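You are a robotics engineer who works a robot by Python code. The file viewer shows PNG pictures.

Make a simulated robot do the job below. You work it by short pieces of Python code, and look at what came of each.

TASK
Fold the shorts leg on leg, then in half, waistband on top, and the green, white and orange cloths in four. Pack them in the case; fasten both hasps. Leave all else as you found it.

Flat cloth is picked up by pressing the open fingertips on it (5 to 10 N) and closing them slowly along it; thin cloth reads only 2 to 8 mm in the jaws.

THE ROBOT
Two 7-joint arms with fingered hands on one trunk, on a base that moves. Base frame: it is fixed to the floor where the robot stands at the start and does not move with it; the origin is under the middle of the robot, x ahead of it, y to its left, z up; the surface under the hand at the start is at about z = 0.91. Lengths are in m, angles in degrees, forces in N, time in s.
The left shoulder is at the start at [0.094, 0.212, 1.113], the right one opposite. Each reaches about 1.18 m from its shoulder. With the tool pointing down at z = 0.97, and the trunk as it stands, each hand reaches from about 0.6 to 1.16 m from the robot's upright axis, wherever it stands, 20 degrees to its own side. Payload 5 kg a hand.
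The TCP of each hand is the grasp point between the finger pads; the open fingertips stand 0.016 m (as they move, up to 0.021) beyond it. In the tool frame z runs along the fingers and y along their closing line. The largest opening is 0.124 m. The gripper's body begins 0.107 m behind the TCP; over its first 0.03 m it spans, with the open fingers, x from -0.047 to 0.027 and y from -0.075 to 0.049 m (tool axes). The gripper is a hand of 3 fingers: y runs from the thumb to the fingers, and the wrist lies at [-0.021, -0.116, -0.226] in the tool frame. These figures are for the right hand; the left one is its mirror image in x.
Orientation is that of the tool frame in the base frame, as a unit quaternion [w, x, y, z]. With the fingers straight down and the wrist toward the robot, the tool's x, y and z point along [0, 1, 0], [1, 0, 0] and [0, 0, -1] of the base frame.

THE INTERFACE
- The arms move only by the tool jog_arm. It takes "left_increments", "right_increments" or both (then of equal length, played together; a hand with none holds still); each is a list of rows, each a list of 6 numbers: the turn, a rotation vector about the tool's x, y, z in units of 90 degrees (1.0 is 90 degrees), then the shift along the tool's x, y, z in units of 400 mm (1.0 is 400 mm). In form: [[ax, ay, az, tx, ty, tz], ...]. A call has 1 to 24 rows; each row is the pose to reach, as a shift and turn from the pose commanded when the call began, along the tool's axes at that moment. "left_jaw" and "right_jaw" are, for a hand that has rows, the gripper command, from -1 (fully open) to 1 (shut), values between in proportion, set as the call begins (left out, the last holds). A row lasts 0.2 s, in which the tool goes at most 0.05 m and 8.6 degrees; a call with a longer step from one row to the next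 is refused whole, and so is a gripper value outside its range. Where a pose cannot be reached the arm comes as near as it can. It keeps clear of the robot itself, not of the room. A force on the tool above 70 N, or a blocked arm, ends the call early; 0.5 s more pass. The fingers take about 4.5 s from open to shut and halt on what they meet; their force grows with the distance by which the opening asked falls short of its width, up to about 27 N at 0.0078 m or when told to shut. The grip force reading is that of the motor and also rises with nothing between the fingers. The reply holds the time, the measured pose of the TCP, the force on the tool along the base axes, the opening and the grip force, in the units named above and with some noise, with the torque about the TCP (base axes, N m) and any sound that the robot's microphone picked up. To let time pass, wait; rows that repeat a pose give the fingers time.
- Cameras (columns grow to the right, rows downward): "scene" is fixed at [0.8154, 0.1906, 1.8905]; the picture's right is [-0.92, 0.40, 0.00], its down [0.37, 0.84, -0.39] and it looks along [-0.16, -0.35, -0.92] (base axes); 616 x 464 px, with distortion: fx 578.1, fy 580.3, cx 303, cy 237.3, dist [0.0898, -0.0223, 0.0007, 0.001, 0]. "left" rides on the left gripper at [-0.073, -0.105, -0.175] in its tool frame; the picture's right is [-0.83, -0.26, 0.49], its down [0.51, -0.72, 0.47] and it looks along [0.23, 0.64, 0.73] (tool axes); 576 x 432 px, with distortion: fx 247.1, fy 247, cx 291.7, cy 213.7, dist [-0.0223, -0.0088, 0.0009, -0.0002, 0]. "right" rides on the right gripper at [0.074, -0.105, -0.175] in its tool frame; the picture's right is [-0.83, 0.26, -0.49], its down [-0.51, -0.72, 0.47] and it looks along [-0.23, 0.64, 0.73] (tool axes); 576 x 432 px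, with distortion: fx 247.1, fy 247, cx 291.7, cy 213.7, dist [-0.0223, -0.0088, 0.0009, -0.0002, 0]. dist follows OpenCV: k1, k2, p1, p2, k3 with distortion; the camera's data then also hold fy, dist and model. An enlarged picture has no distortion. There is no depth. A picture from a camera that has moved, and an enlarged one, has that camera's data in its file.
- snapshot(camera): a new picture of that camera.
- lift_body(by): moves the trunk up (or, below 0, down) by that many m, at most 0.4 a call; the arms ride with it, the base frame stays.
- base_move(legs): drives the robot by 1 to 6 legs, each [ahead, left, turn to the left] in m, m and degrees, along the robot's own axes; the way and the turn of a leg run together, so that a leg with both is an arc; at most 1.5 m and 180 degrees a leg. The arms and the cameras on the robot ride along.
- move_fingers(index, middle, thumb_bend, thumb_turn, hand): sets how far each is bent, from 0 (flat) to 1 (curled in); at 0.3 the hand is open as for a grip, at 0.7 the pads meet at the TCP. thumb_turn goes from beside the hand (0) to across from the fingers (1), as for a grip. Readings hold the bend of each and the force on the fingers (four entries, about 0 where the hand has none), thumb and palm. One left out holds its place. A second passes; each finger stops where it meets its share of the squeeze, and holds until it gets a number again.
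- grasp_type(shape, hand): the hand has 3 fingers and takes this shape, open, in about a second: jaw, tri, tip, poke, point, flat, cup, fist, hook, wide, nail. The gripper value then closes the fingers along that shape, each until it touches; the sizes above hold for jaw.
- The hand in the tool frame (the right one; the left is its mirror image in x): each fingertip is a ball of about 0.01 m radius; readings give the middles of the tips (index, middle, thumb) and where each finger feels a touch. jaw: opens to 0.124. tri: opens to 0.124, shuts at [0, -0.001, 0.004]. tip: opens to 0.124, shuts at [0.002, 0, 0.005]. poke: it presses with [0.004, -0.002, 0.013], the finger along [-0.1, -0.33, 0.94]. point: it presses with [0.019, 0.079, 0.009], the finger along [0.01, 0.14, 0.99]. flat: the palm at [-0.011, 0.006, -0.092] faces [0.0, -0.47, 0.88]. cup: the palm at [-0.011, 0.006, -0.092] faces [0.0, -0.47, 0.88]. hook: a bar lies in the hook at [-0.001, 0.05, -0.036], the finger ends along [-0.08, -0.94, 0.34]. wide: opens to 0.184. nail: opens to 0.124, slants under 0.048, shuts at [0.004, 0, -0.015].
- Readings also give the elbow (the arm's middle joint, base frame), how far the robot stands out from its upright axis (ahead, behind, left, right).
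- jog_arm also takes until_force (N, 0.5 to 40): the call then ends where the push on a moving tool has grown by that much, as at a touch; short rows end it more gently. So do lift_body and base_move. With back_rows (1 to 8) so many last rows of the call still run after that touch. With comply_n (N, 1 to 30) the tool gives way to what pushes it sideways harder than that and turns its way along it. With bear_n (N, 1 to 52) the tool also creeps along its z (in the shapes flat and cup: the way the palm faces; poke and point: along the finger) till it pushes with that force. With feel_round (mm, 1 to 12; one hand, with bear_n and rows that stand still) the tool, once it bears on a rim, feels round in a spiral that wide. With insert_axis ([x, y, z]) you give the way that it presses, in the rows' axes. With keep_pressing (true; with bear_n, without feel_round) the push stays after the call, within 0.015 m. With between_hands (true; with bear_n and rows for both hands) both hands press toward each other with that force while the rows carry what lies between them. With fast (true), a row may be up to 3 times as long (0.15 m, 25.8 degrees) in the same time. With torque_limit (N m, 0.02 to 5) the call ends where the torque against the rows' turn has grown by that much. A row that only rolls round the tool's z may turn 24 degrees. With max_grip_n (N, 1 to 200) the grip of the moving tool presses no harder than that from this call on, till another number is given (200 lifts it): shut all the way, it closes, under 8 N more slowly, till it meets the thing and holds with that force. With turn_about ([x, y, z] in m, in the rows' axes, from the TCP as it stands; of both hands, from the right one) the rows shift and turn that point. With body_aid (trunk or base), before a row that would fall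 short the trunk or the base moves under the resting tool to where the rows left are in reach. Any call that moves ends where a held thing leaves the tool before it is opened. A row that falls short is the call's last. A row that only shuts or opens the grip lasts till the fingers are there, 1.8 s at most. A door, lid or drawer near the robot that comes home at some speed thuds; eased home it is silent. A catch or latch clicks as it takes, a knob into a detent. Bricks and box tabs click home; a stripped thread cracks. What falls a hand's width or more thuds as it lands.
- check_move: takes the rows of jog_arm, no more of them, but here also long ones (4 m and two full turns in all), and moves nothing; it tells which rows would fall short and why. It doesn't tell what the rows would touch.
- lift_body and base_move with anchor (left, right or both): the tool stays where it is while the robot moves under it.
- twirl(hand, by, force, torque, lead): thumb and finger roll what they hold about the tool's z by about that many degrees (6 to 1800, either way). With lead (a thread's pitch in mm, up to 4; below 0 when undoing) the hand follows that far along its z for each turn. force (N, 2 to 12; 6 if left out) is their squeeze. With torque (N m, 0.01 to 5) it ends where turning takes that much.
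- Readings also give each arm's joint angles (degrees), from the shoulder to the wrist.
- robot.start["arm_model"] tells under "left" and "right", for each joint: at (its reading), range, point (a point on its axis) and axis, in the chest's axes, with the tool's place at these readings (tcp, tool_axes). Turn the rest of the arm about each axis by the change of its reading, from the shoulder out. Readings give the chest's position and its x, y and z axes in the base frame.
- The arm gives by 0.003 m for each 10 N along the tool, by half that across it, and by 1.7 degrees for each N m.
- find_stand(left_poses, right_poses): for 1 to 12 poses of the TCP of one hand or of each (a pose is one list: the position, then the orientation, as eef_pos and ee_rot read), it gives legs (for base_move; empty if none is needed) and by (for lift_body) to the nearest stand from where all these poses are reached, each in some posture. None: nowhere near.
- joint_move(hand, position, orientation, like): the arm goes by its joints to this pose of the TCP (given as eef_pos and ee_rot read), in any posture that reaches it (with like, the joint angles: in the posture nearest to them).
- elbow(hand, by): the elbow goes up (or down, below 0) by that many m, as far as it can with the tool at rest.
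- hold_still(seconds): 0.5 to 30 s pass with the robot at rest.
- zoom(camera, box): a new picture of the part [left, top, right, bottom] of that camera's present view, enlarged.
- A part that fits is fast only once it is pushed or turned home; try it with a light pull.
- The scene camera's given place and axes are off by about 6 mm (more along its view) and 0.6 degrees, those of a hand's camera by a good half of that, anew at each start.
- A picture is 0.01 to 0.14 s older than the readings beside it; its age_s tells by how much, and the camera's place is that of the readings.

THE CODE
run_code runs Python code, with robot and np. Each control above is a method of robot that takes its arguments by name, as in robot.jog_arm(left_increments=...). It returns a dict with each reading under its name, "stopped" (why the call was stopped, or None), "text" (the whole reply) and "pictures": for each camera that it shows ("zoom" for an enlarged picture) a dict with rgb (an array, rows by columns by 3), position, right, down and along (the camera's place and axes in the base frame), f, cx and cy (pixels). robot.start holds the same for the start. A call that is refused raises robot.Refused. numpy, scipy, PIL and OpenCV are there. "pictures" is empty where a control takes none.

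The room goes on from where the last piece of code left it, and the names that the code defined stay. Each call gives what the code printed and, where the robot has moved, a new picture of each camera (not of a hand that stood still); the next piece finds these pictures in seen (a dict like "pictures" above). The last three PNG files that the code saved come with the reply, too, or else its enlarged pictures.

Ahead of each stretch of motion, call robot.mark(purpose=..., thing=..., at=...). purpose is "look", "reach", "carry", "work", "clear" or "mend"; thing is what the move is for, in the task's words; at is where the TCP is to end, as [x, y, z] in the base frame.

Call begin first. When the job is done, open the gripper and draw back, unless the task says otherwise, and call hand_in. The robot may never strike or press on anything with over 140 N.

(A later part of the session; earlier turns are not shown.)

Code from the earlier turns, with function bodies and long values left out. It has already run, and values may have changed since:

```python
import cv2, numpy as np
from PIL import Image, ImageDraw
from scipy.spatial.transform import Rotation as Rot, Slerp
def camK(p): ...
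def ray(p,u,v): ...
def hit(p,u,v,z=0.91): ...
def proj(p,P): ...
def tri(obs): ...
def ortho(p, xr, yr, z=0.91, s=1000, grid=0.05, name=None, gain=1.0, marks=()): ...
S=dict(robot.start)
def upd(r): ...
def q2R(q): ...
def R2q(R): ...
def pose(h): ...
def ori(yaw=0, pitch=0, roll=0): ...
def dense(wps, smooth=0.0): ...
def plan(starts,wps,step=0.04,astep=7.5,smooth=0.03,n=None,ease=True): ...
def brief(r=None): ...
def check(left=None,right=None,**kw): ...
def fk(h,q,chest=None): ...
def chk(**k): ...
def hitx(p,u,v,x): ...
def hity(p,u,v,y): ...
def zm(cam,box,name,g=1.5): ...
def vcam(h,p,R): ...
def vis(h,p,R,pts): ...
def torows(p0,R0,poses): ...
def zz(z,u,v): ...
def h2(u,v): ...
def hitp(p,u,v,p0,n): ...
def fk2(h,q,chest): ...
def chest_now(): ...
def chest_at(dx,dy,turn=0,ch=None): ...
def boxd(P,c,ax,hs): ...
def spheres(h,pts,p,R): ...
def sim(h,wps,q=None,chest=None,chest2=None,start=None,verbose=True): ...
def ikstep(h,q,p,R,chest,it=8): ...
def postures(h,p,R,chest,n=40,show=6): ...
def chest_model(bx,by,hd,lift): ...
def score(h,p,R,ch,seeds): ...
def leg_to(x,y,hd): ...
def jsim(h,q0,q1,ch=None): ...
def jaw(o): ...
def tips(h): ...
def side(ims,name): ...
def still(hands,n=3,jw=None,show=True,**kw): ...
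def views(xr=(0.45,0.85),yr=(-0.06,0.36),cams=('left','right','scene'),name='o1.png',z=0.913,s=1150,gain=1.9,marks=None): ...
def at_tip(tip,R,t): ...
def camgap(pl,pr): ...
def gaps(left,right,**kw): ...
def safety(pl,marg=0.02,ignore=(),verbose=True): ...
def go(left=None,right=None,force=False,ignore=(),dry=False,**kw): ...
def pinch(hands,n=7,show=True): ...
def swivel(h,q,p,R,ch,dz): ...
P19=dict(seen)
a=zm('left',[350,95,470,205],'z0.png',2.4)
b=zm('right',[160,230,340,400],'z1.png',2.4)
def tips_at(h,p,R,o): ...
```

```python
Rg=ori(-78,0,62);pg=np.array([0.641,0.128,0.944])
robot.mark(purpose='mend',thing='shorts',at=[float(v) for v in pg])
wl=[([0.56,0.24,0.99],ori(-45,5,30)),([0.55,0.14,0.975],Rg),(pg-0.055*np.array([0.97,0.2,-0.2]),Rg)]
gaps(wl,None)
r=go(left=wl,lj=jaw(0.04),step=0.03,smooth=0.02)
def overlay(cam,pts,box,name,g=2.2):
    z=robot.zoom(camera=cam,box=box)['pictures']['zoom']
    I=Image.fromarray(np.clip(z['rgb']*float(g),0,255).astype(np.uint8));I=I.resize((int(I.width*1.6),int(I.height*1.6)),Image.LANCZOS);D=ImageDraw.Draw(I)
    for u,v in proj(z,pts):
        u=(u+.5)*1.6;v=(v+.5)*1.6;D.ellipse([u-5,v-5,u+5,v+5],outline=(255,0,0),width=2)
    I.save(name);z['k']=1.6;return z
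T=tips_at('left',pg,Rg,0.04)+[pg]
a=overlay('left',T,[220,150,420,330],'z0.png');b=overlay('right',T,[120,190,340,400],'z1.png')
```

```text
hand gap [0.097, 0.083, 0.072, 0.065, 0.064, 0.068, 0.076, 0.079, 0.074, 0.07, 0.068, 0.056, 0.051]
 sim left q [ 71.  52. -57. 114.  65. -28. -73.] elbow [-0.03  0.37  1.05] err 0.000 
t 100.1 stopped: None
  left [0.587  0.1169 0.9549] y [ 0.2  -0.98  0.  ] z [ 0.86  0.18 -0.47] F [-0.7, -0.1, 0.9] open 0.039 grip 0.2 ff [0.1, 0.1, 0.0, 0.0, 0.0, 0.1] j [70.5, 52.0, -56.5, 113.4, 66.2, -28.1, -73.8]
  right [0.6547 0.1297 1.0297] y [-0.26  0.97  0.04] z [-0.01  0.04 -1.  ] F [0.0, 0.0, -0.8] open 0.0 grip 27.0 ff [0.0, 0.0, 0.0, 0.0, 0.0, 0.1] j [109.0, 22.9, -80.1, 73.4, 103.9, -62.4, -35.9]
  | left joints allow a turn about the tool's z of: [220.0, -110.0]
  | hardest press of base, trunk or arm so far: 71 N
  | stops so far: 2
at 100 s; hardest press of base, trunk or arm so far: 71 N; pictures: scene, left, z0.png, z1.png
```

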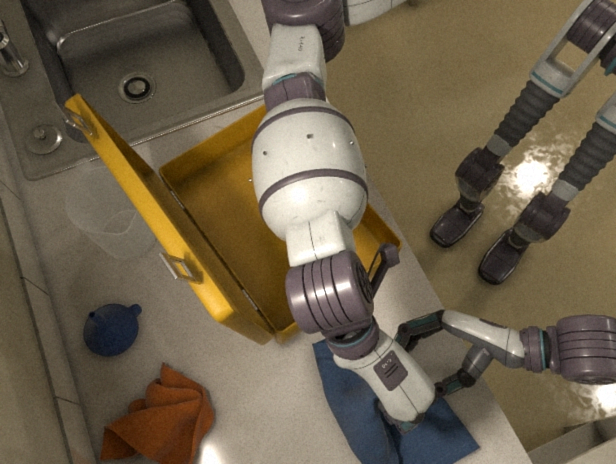

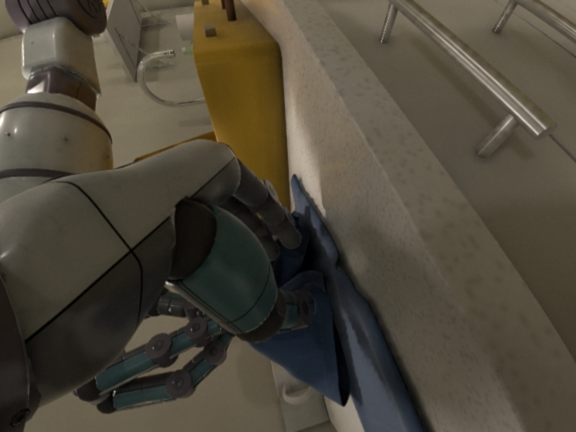

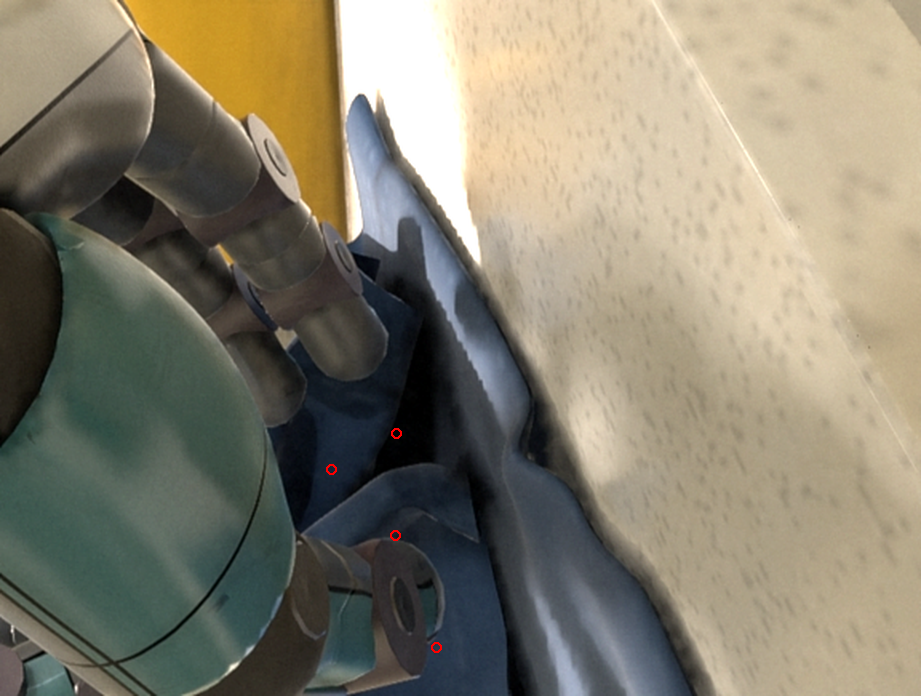

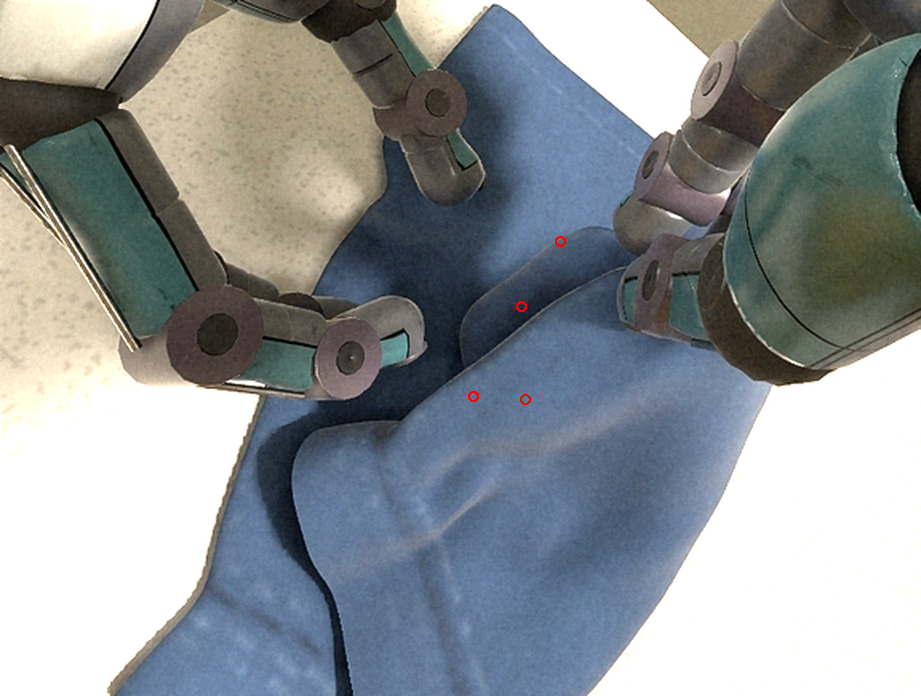

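```python
pg=np.array([0.641,0.128,0.942])
r=go(left=[(pg,Rg)],step=0.015,show=False)
r=still(['left'],n=2,jw=1)
T=tips('left')
a=overlay('left',T,[220,150,420,330],'z0.png');b=overlay('right',T,[120,190,340,400],'z1.png')
```

```text
sim left q [ 74.  47. -59. 105.  71. -28. -80.] elbow [0.02 0.36 1.04] err 0.000 
t 103.8 stopped: None
  left [0.6411 0.1282 0.942 ] y [ 0.21 -0.98  0.  ] z [ 0.86  0.18 -0.47] F [-0.4, 0.0, 0.9] open 0.0 grip 26.8 ff [0.0, 0.0, 0.1, 0.0, 0.0, 0.0] j [73.7, 46.9, -58.3, 104.8, 70.9, -27.7, -79.9]
  right [0.655  0.1296 1.0293] y [-0.26  0.96  0.04] z [-0.01  0.04 -1.  ] F [0.1, -0.2, -1.0] open 0.0 grip 27.2 ff [0.0, 0.1, 0.0, 0.1, 0.1, 0.1] j [109.0, 22.9, -80.0, 73.4, 103.9, -62.4, -35.9]
  | left joints allow a turn about the tool's z of: [220.0, -110.0]
  | hardest press of base, trunk or arm so far: 71 N
  | stops so far: 2
at 104 s; hardest press of base, trunk or arm so far: 71 N; pictures: scene, left, z0.png, z1.png
```

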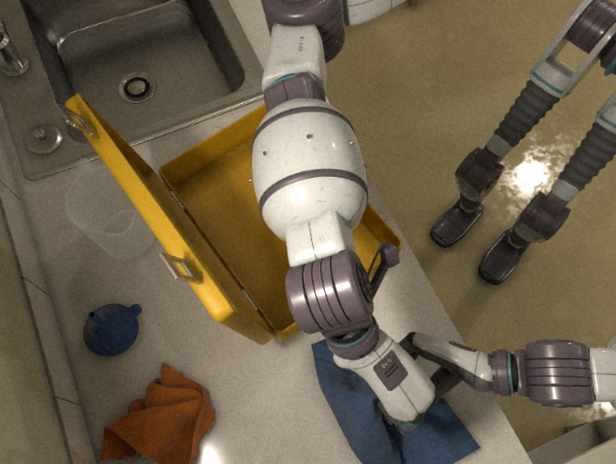

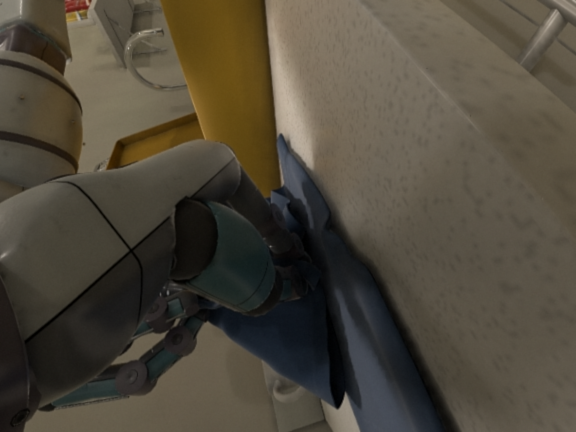

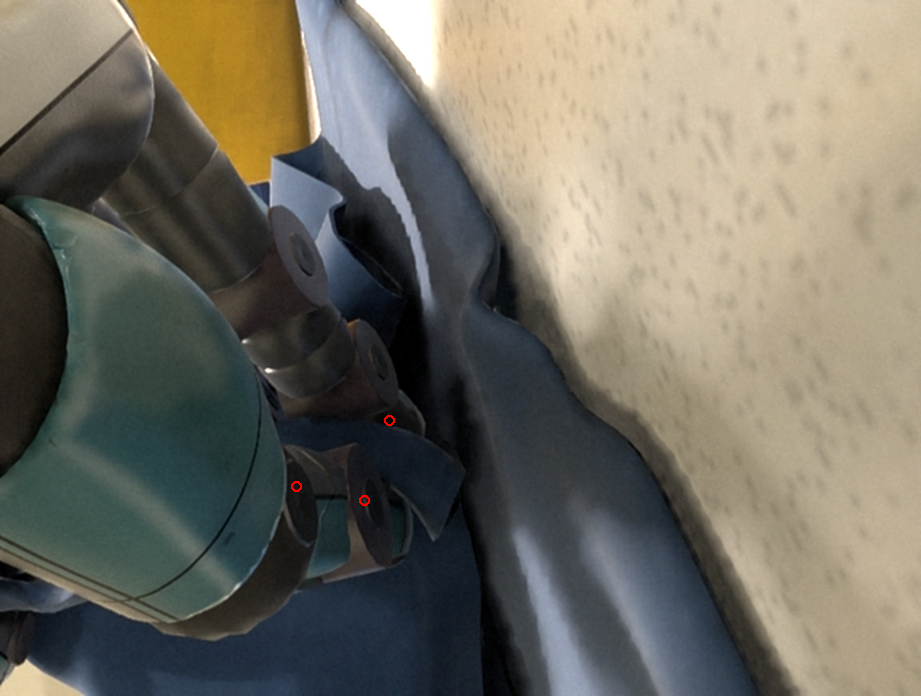

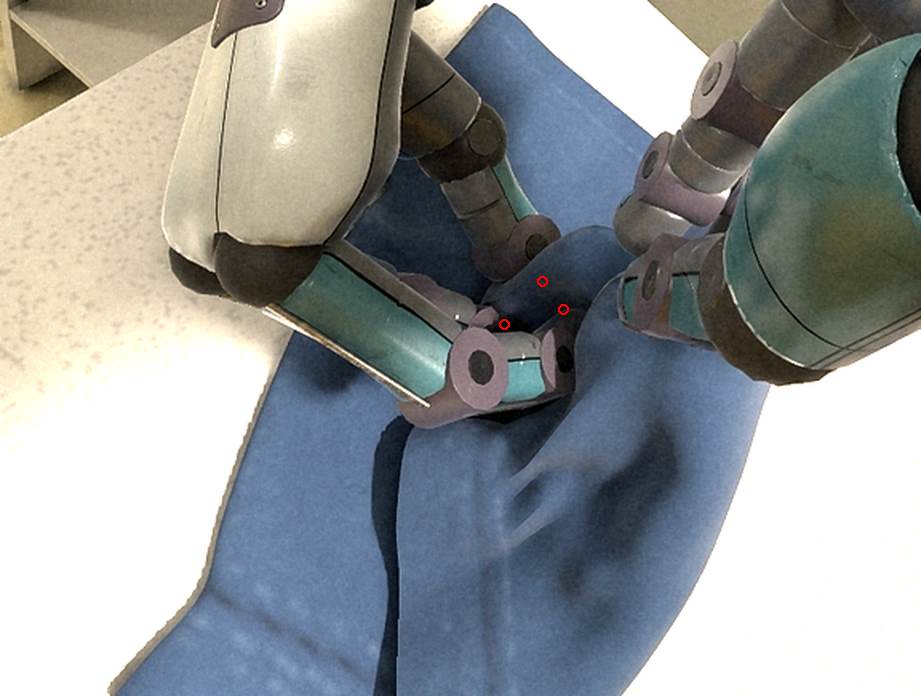

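```python
pl,Rl=pose('left')
def rotb(axis,deg,R): return Rot.from_rotvec(np.radians(deg)*np.array(axis,float)/np.linalg.norm(axis)).as_matrix()@R
def zy(z,y):
    z=np.array(z,float);z/=np.linalg.norm(z);y=np.array(y,float);y=y-z*(y@z);y/=np.linalg.norm(y);return np.array([np.cross(y,z),y,z]).T
R1=zy([0.8,0.05,-0.6],[-0.3,-0.8,-0.45])
wl=[([0.625,0.165,0.95],Rl),([0.595,0.215,0.965],R1)]
wr=[([0.64,0.13,1.015],ori(105,2)),([0.615,0.13,0.985],ori(105,2))]
gaps(wl,wr,step=0.015)
robot.mark(purpose='mend',thing='shorts',at=[0.595,0.215,0.965])
r=go(left=wl,right=wr,step=0.015,astep=5)
d=zm('scene',[280,300,490,464],'z0.png',1.9)
b=zm('right',[160,150,420,432],'z1.png',2.2)
```

```text
hand gap [0.035, 0.03, 0.026, 0.025, 0.025, 0.025, 0.028, 0.032, 0.037, 0.04]
 sim left q [  88.   51.  -63.   98.   94.  -62. -123.] elbow [0.03 0.39 1.12] err 0.000 
 sim right q [105.  24. -80.  80.  98. -60. -31.] elbow [ 0.55 -0.41  1.18] err 0.000 
t 107.3 stopped: None
  left [0.5951 0.2124 0.9647] y [-0.31 -0.82 -0.48] z [ 0.8   0.05 -0.6 ] F [1.1, -8.2, -1.1] open 0.0 grip 27.2 ff [0.0, 0.0, 0.0, 0.1, 0.0, 0.1] j [88.1, 50.7, -63.1, 97.7, 93.5, -61.6, -123.1]
  right [0.6143 0.1328 0.9874] y [-0.26  0.96  0.04] z [-0.01  0.04 -1.  ] F [-0.9, 8.1, 1.1] open 0.0 grip 27.4 ff [0.0, 0.0, 0.1, 0.0, 0.0, 0.0] j [106.5, 24.2, -82.4, 80.0, 100.5, -57.5, -31.1]
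  | left joints allow a turn about the tool's z of: [160.0, -180.0]
  | right joints allow a turn about the tool's z of: [200.0, -130.0]
  | hardest press of base, trunk or arm so far: 71 N
  | stops so far: 2
at 107 s; hardest press of base, trunk or arm so far: 71 N; pictures: scene, right, left, z0.png, z1.png
```

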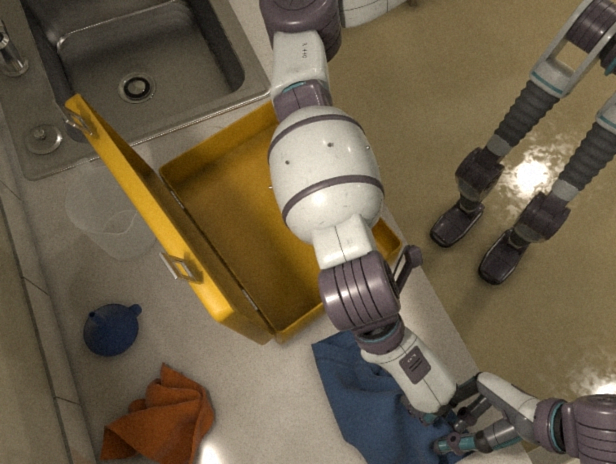

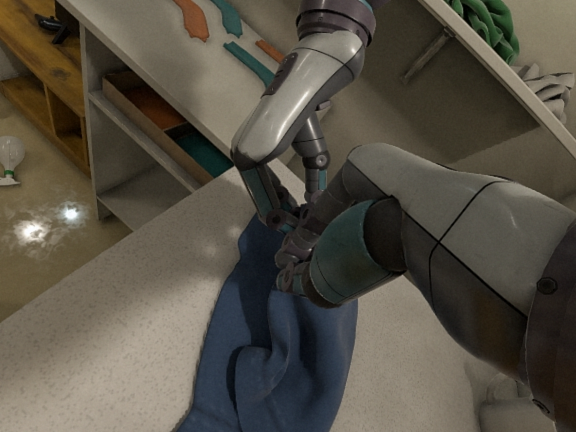

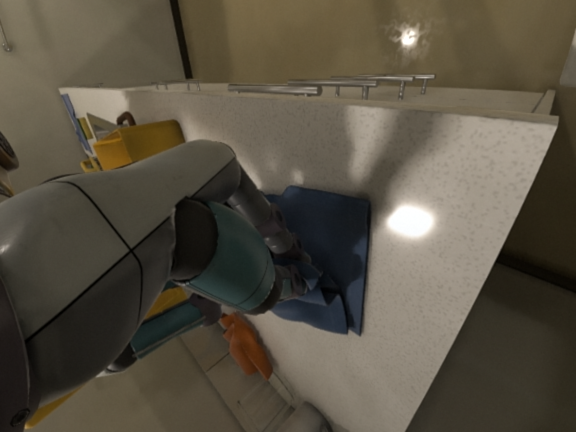

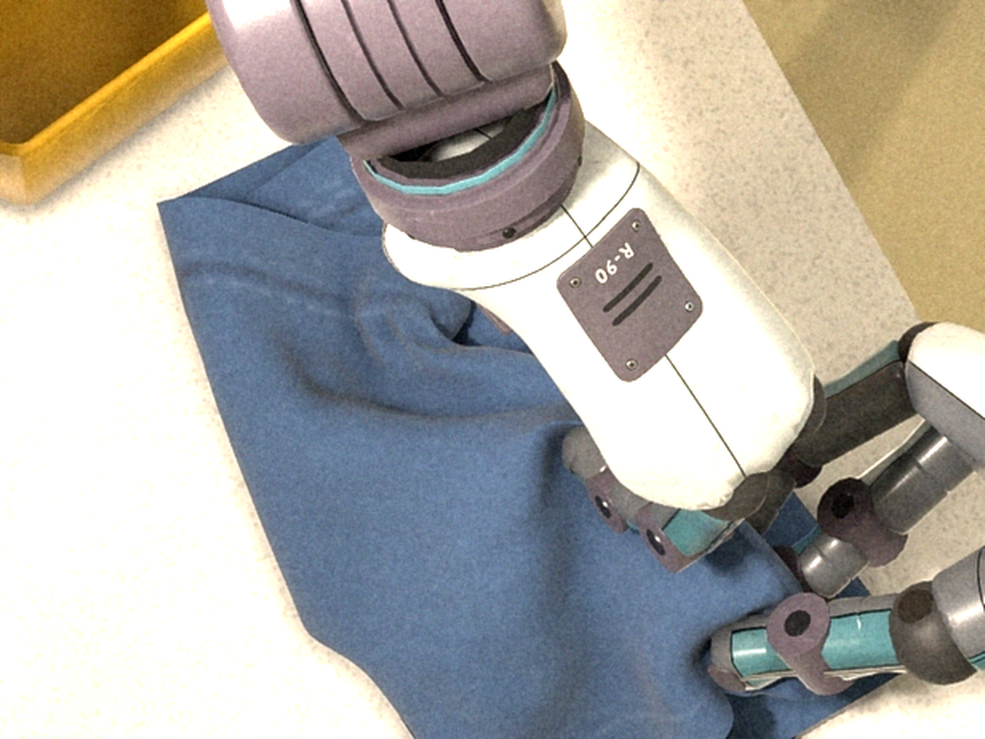

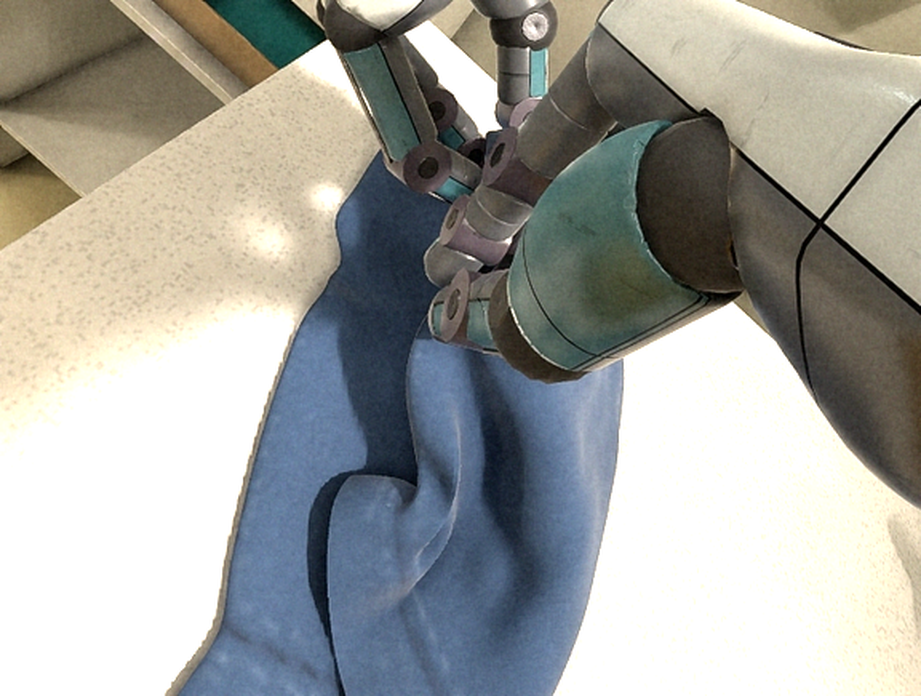

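```python
r=go(right=[([0.615,0.135,0.985],ori(105,2))],n=5,rj=jaw(0.04),show=False)
wl=[([0.585,0.235,0.958],R1)]
wr=[([0.615,0.115,1.0],ori(105,2)),([0.62,0.06,0.995],ori(95,2))]
r=go(left=wl,right=wr,step=0.015)
d=zm('scene',[280,300,490,464],'z0.png',1.9)
b=zm('right',[160,150,420,432],'z1.png',2.2)
```

```text
sim right q [106.  24. -81.  79.  99. -58. -31.] elbow [ 0.55 -0.4   1.19] err 0.000 
 sim left q [  87.   52.  -62.   97.   95.  -62. -126.] elbow [0.02 0.39 1.12] err 0.000 
 sim right q [106.  34. -82.  92.  93. -55. -17.] elbow [ 0.55 -0.49  1.2 ] err 0.000 
t 111.6 stopped: None
  left [0.5849 0.2353 0.9583] y [-0.3  -0.83 -0.47] z [ 0.8   0.05 -0.6 ] F [0.1, -0.4, 0.7] open 0.0 grip 27.2 ff [0.0, 0.1, 0.0, 0.0, 0.1, 0.0] j [86.8, 52.5, -62.2, 96.9, 95.0, -61.4, -125.6]
  right [0.6191 0.0605 0.9948] y [-0.09  1.    0.03] z [ 0.    0.03 -1.  ] F [-0.2, 0.2, -0.1] open 0.0405 grip 0.0 ff [0.0, 0.0, 0.1, 0.0, 0.1, 0.0] j [107.4, 34.2, -84.0, 91.9, 93.9, -54.0, -17.1]
  | left joints allow a turn about the tool's z of: [160.0, -300.0]
  | right joints allow a turn about the tool's z of: [180.0, -150.0]
  | hardest press of base, trunk or arm so far: 71 N
  | stops so far: 2
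at 112 s; hardest press of base, trunk or arm so far: 71 N; pictures: scene, right, left, z0.png, z1.png
```

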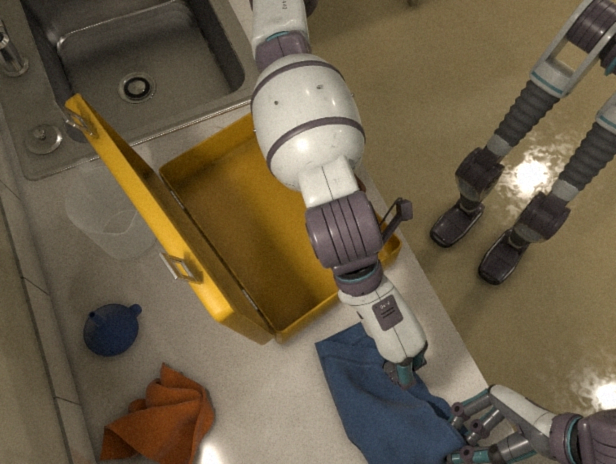

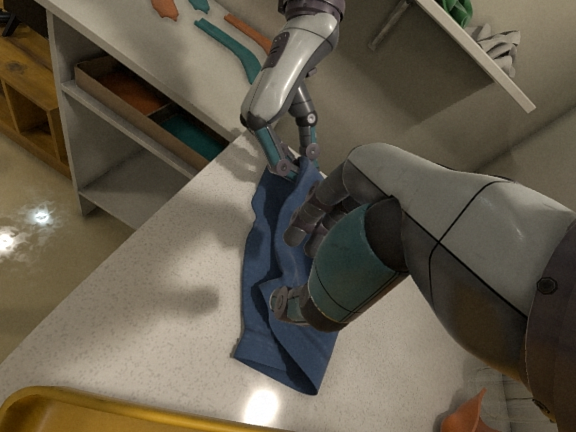

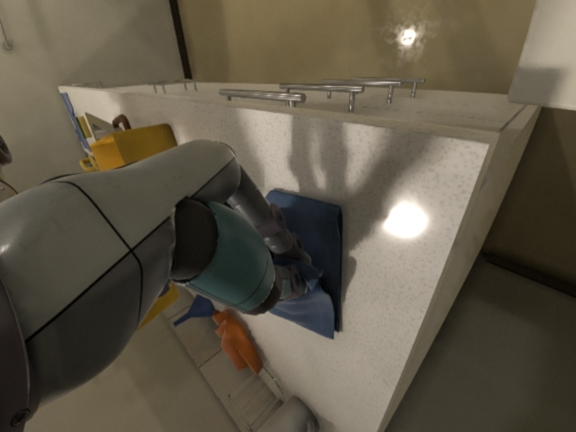

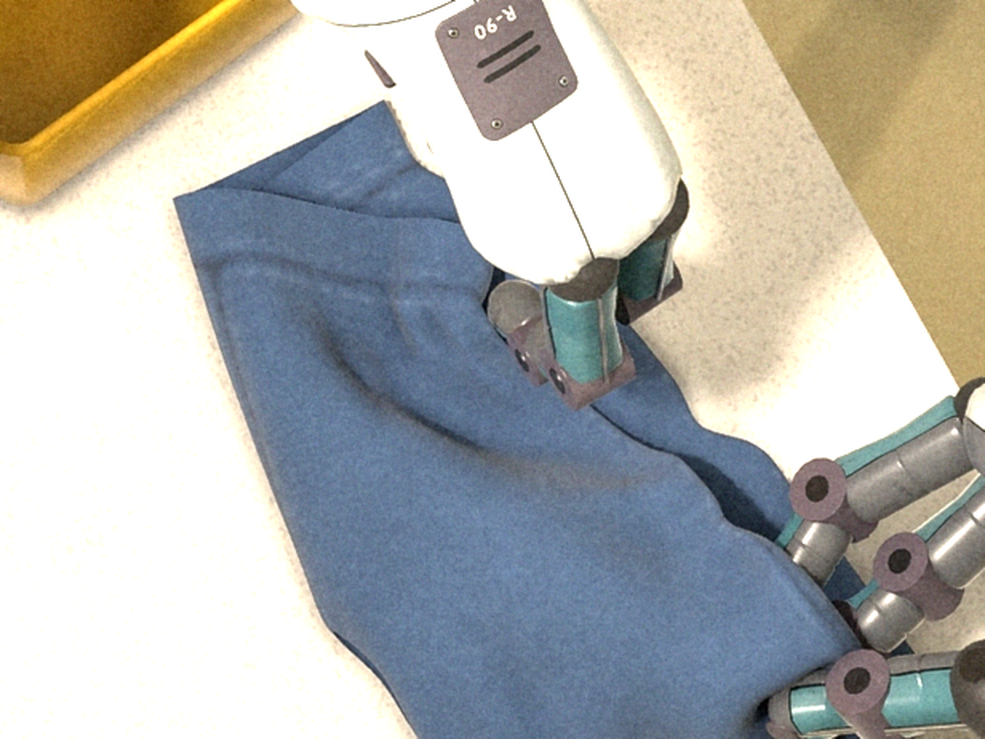

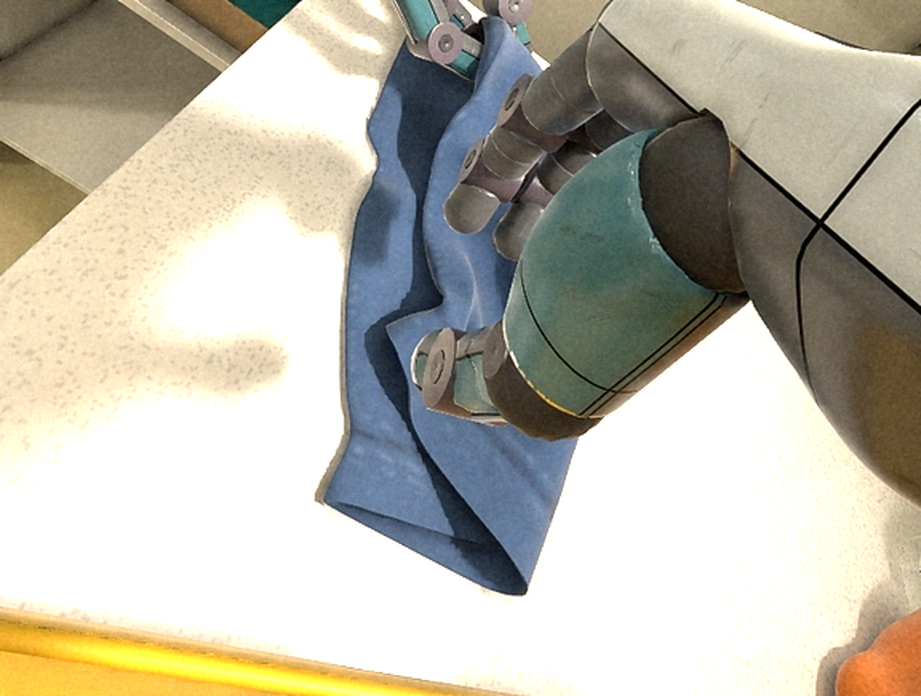

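```python
print('notch',tri([zz(b,443,298),zz(d,492,290)]))
print('edge pts',tri([zz(b,430,170),zz(d,680,458)]),tri([zz(b,447,122),zz(d,725,520)]))
print('corner',[hit(*zz(b,387,325),z) for z in (0.92,0.93)],'bottom corner',hit(*zz(b,326,500),0.913),hit(*zz(d,385,101),0.913))
P20=views(cams=('right','scene'),marks=tips('right')+tips('left'),xr=(0.5,0.76),yr=(-0.04,0.3),s=2000,z=0.925)
```

```text
notch (array([0.626 , 0.0799, 0.9422]), [0.0031184418255723024, 0.0031184418255724125])
edge pts (array([0.593 , 0.1558, 0.9236]), [0.008009585034763544, 0.008009585034763624]) (array([0.5889, 0.1822, 0.9334]), [0.005572614747100213, 0.005572614747100229])
corner [array([0.6163, 0.0641, 0.92  ]), array([0.6137, 0.0591, 0.93  ])] bottom corner [ 0.626  -0.0056  0.913 ] [ 0.6224 -0.0011  0.913 ]
at 112 s; hardest press of base, trunk or arm so far: 71 N; pictures: o1.png
```

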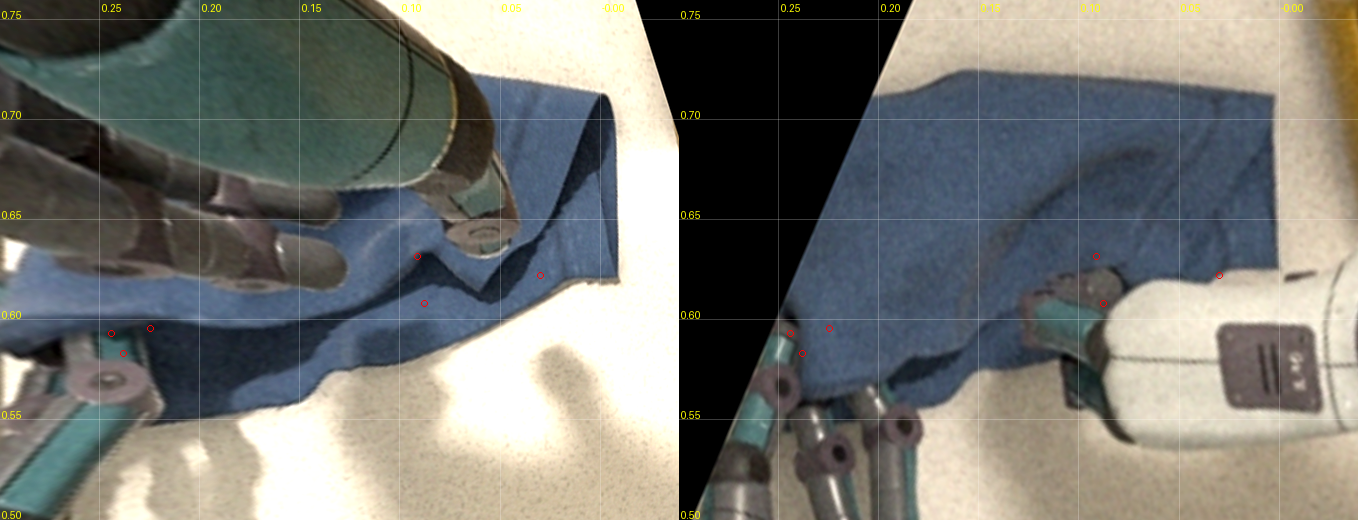

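```python
Rm=ori(68,1.6)
robot.mark(purpose='mend',thing='shorts',at=[0.637,0.076,0.931])
r=go(right=[([0.637,0.076,0.96],Rm),([0.637,0.076,0.931],Rm)],step=0.015,smooth=0.01,show=False);print(S['right_ft_force'],tips('right'))
r=still(['right'],n=2,jw=1)
d=zm('scene',[280,300,490,464],'z0.png',1.9)
b=zm('right',[160,150,420,432],'z1.png',2.2)
```

```text
sim right q [105.  33. -89.  95.  66. -50.  24.] elbow [ 0.55 -0.48  1.19] err 0.000 
[0.1, 0.1, 0.4] [array([0.6405, 0.1053, 0.928 ]), array([0.6629, 0.0978, 0.9281]), array([0.6266, 0.0471, 0.9279])]
t 116.4 stopped: None
  left [0.585  0.235  0.9581] y [-0.3  -0.83 -0.47] z [ 0.8   0.05 -0.6 ] F [-0.1, -1.2, 0.4] open 0.0 grip 26.9 ff [0.0, 0.1, 0.0, 0.0, 0.0, 0.1] j [86.9, 52.5, -62.2, 97.0, 94.9, -61.5, -125.5]
  right [0.6375 0.0761 0.9315] y [0.37 0.93 0.02] z [ 0.01  0.02 -1.  ] F [-0.5, 1.1, 1.4] open 0.0 grip 26.7 ff [0.1, 0.0, 0.0, 0.0, 0.0, 0.1] j [106.6, 32.8, -90.5, 94.8, 67.1, -49.5, 24.4]
  | right joints allow a turn about the tool's z of: [160.0, -170.0]
  | hardest press of base, trunk or arm so far: 71 N
  | stops so far: 2
at 116 s; hardest press of base, trunk or arm so far: 71 N; pictures: scene, right, z0.png, z1.png
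```

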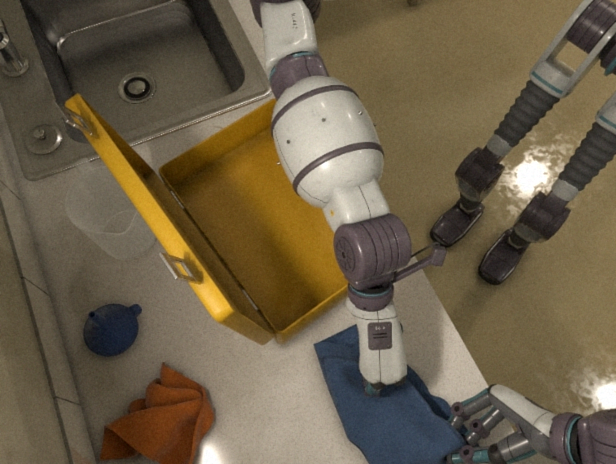

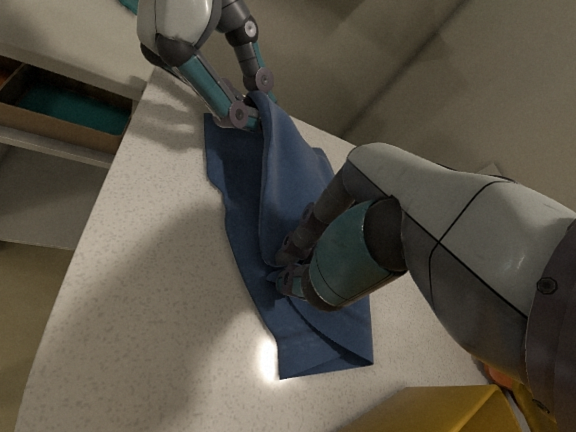

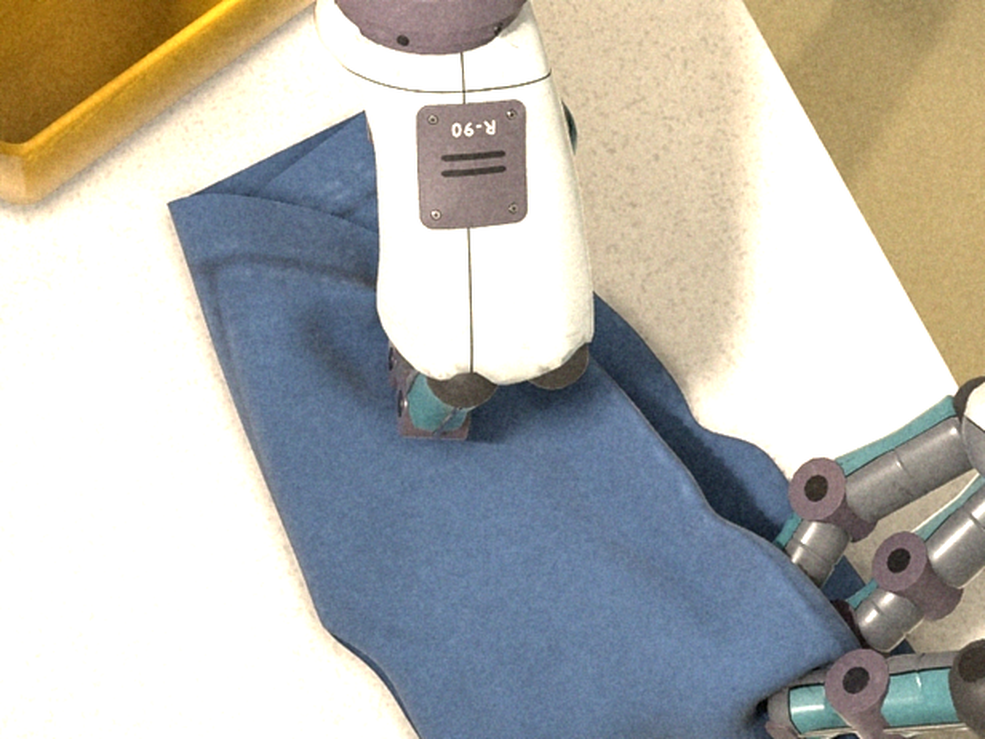

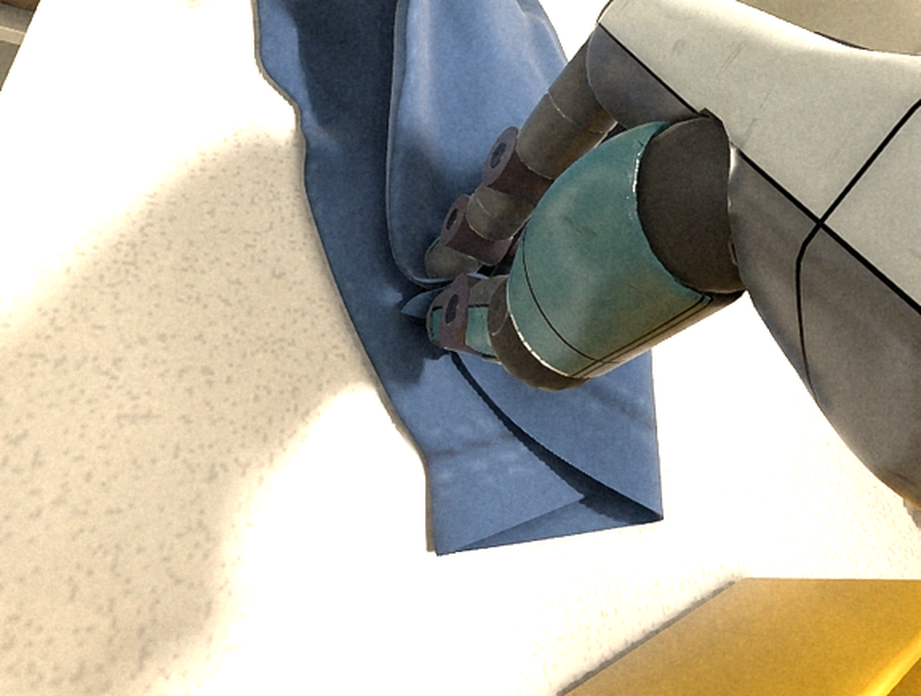

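```python
wr=[([0.636,0.072,0.95],ori(72,1.6)),([0.626,0.048,0.947],ori(92,1.6))]
wl=[([0.582,0.23,0.958],R1),([0.561,0.203,0.955],R1)]
r=go(left=wl,right=wr,step=0.01,astep=5,smooth=0.008)
d=zm('scene',[280,300,490,464],'z0.png',1.9)
b=zm('right',[160,100,420,432],'z1.png',2.2)
a=zm('left',[230,160,430,360],'z2.png',2.2)
```

```text
sim left q [  85.   54.  -62.  103.   92.  -60. -121.] elbow [0.   0.39 1.12] err 0.000 
 sim right q [105.  35. -86.  92.  91. -51. -15.] elbow [ 0.54 -0.5   1.19] err 0.000 
t 118.4 stopped: None
  left [0.5609 0.2035 0.9553] y [-0.31 -0.83 -0.48] z [ 0.8   0.05 -0.6 ] F [-0.4, -0.4, 0.6] open 0.0 grip 27.0 ff [0.1, 0.2, 0.0, 0.1, 0.0, 0.0] j [85.5, 54.1, -62.5, 103.2, 92.3, -60.2, -120.7]
  right [0.626  0.0478 0.9468] y [-0.04  1.    0.03] z [-0.    0.03 -1.  ] F [0.4, 0.8, 0.4] open 0.0 grip 26.7 ff [0.0, 0.0, 0.1, 0.0, 0.1, 0.0] j [105.4, 35.4, -86.6, 92.0, 91.5, -50.1, -15.3]
  | left joints allow a turn about the tool's z of: [160.0, -290.0]
  | right joints allow a turn about the tool's z of: [180.0, -150.0]
  | hardest press of base, trunk or arm so far: 71 N
  | stops so far: 2
at 118 s; hardest press of base, trunk or arm so far: 71 N; pictures: scene, right, left, z0.png, z1.png, z2.png
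```

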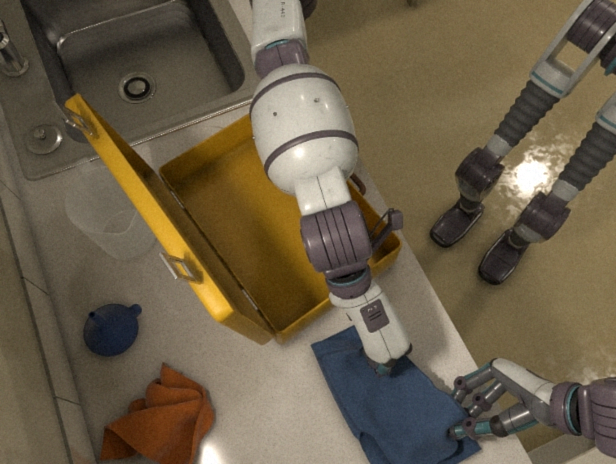

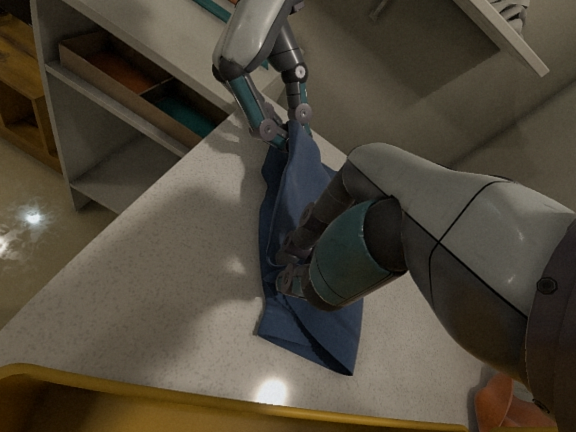

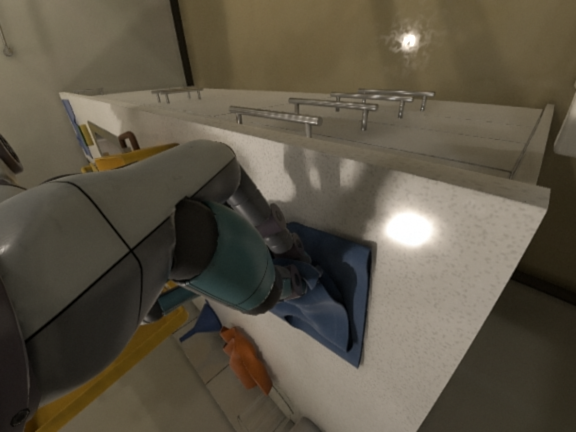

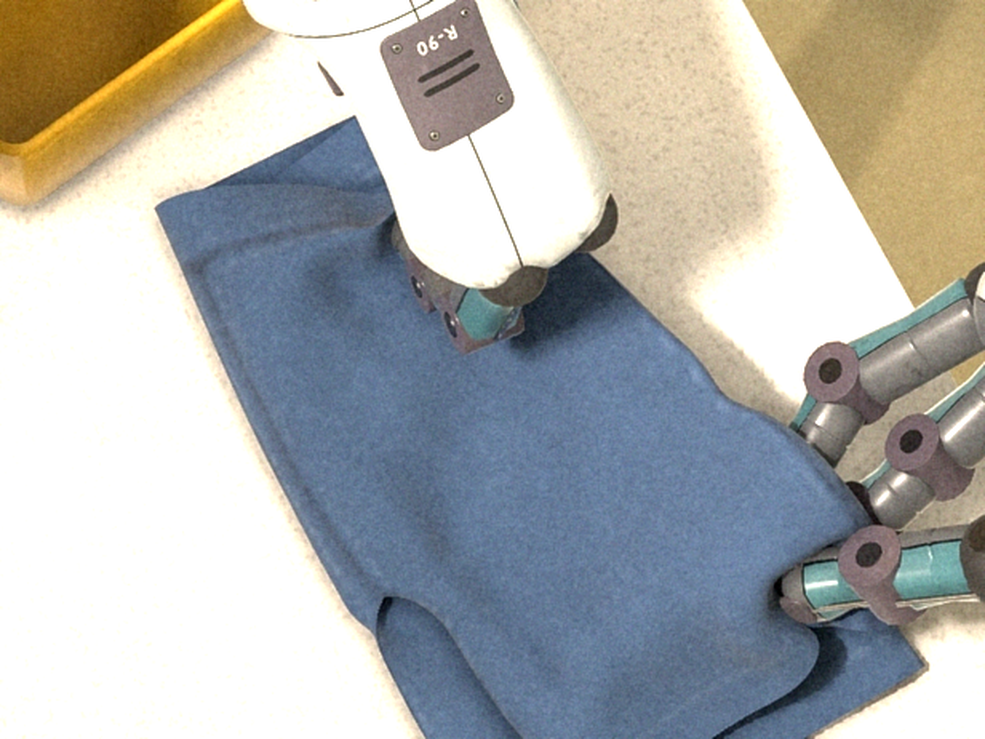

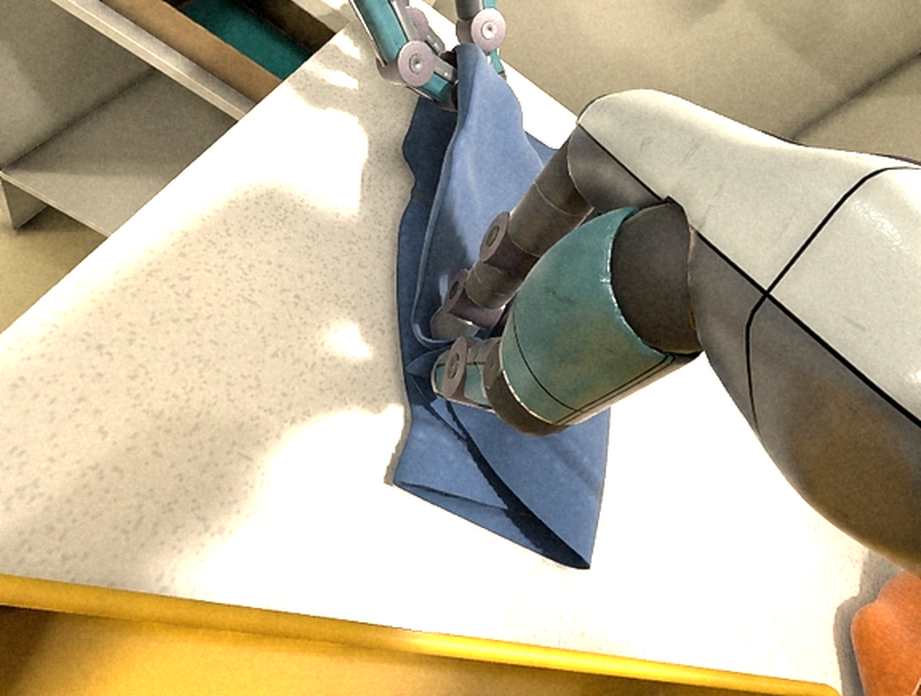

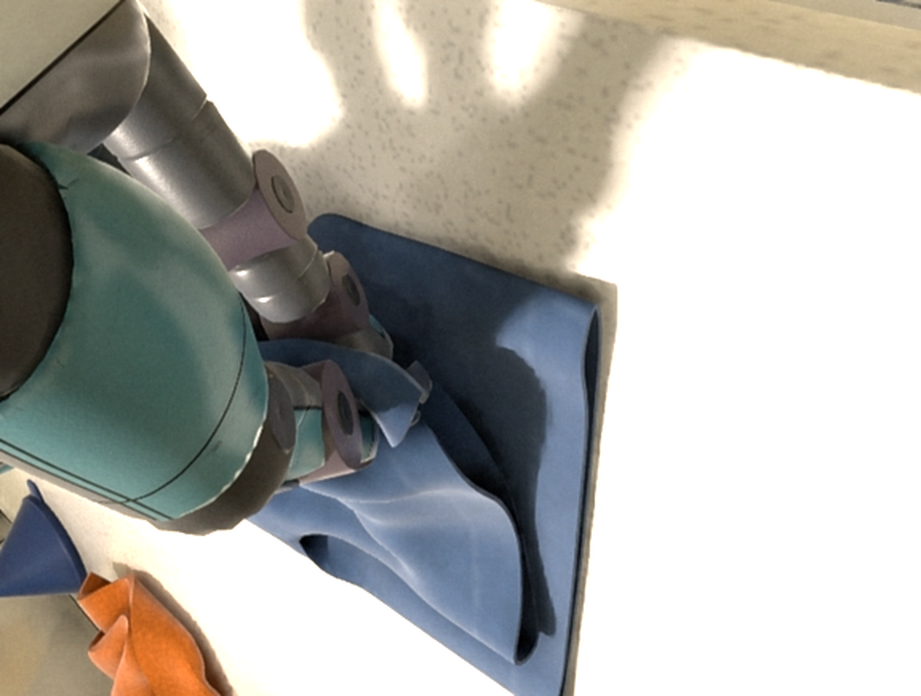

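```python
Rm=ori(95,2.5)
r=go(left=[([0.569,0.217,0.946],R1)],right=[([0.633,0.060,0.931],Rm)],step=0.008,astep=4,show=False);print(S['right_ft_force'],S['left_ft_force'])
robot.mark(purpose='clear',thing='shorts',at=[0.635,0.04,0.96])
r=go(left=[([0.562,0.222,0.948],R1)],right=[([0.636,0.041,0.9305],Rm)],n=8,ease=False,lj=jaw(0.025),rj=jaw(0.04),show=False);print(S['right_ft_force'],S['left_ft_force'])
r=go(left=[([0.525,0.235,0.965],R1),([0.51,0.26,1.0],zy([0.7,0.0,-0.7],[0,-1,-0.1]))],right=[([0.636,0.041,0.96],Rm),([0.62,0.04,1.0],ori(85))],step=0.02,smooth=0.01)
d=zm('scene',[280,300,490,464],'z0.png',1.9)
b=zm('right',[160,100,420,432],'z1.png',2.2)
```

```text
sim left q [  85.   53.  -62.  101.   93.  -60. -123.] elbow [0.   0.39 1.12] err 0.000 
 sim right q [103.  34. -85.  88.  93. -50. -21.] elbow [ 0.54 -0.49  1.17] err 0.000 
[-0.5, 0.3, 1.2] [-0.2, -1.0, 0.5]
 sim left q [  84.   54.  -61.  101.   94.  -60. -124.] elbow [-0.    0.39  1.12] err 0.000 
 sim right q [103.  36. -84.  90.  94. -51. -22.] elbow [ 0.54 -0.51  1.17] err 0.000 
[-0.4, 0.5, 0.1] [0.0, -0.2, 0.4]
 sim left q [  81.   63.  -55.  101.  114.  -57. -110.] elbow [-0.07  0.41  1.14] err 0.000 
 sim right q [109.  37. -86.  97.  86. -54.  -2.] elbow [ 0.55 -0.51  1.22] err 0.000 
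t 123.9 stopped: None
  left [0.5097 0.2608 1.0002] y [-0.06 -1.   -0.05] z [ 0.71 -0.01 -0.71] F [-0.2, -0.1, 0.8] open 0.0255 grip 0.0 ff [0.0, 0.0, 0.1, 0.0, 0.1, 0.0] j [81.2, 62.6, -55.1, 100.9, 114.1, -56.7, -111.0]
  right [0.6205 0.0389 0.9996] y [ 0.08  1.   -0.01] z [-0.   -0.01 -1.  ] F [-0.2, 0.1, -0.2] open 0.0399 grip 0.1 ff [0.0, 0.0, 0.0, 0.0, 0.0, 0.0] j [110.5, 36.7, -87.4, 96.3, 87.5, -53.4, -2.2]
  | left joints allow a turn about the tool's z of: [120.0, -120.0]
  | right joints allow a turn about the tool's z of: [170.0, -160.0]
  | hardest press of base, trunk or arm so far: 71 N
  | stops so far: 2
at 124 s; hardest press of base, trunk or arm so far: 71 N; pictures: scene, right, left, z0.png, z1.png
```

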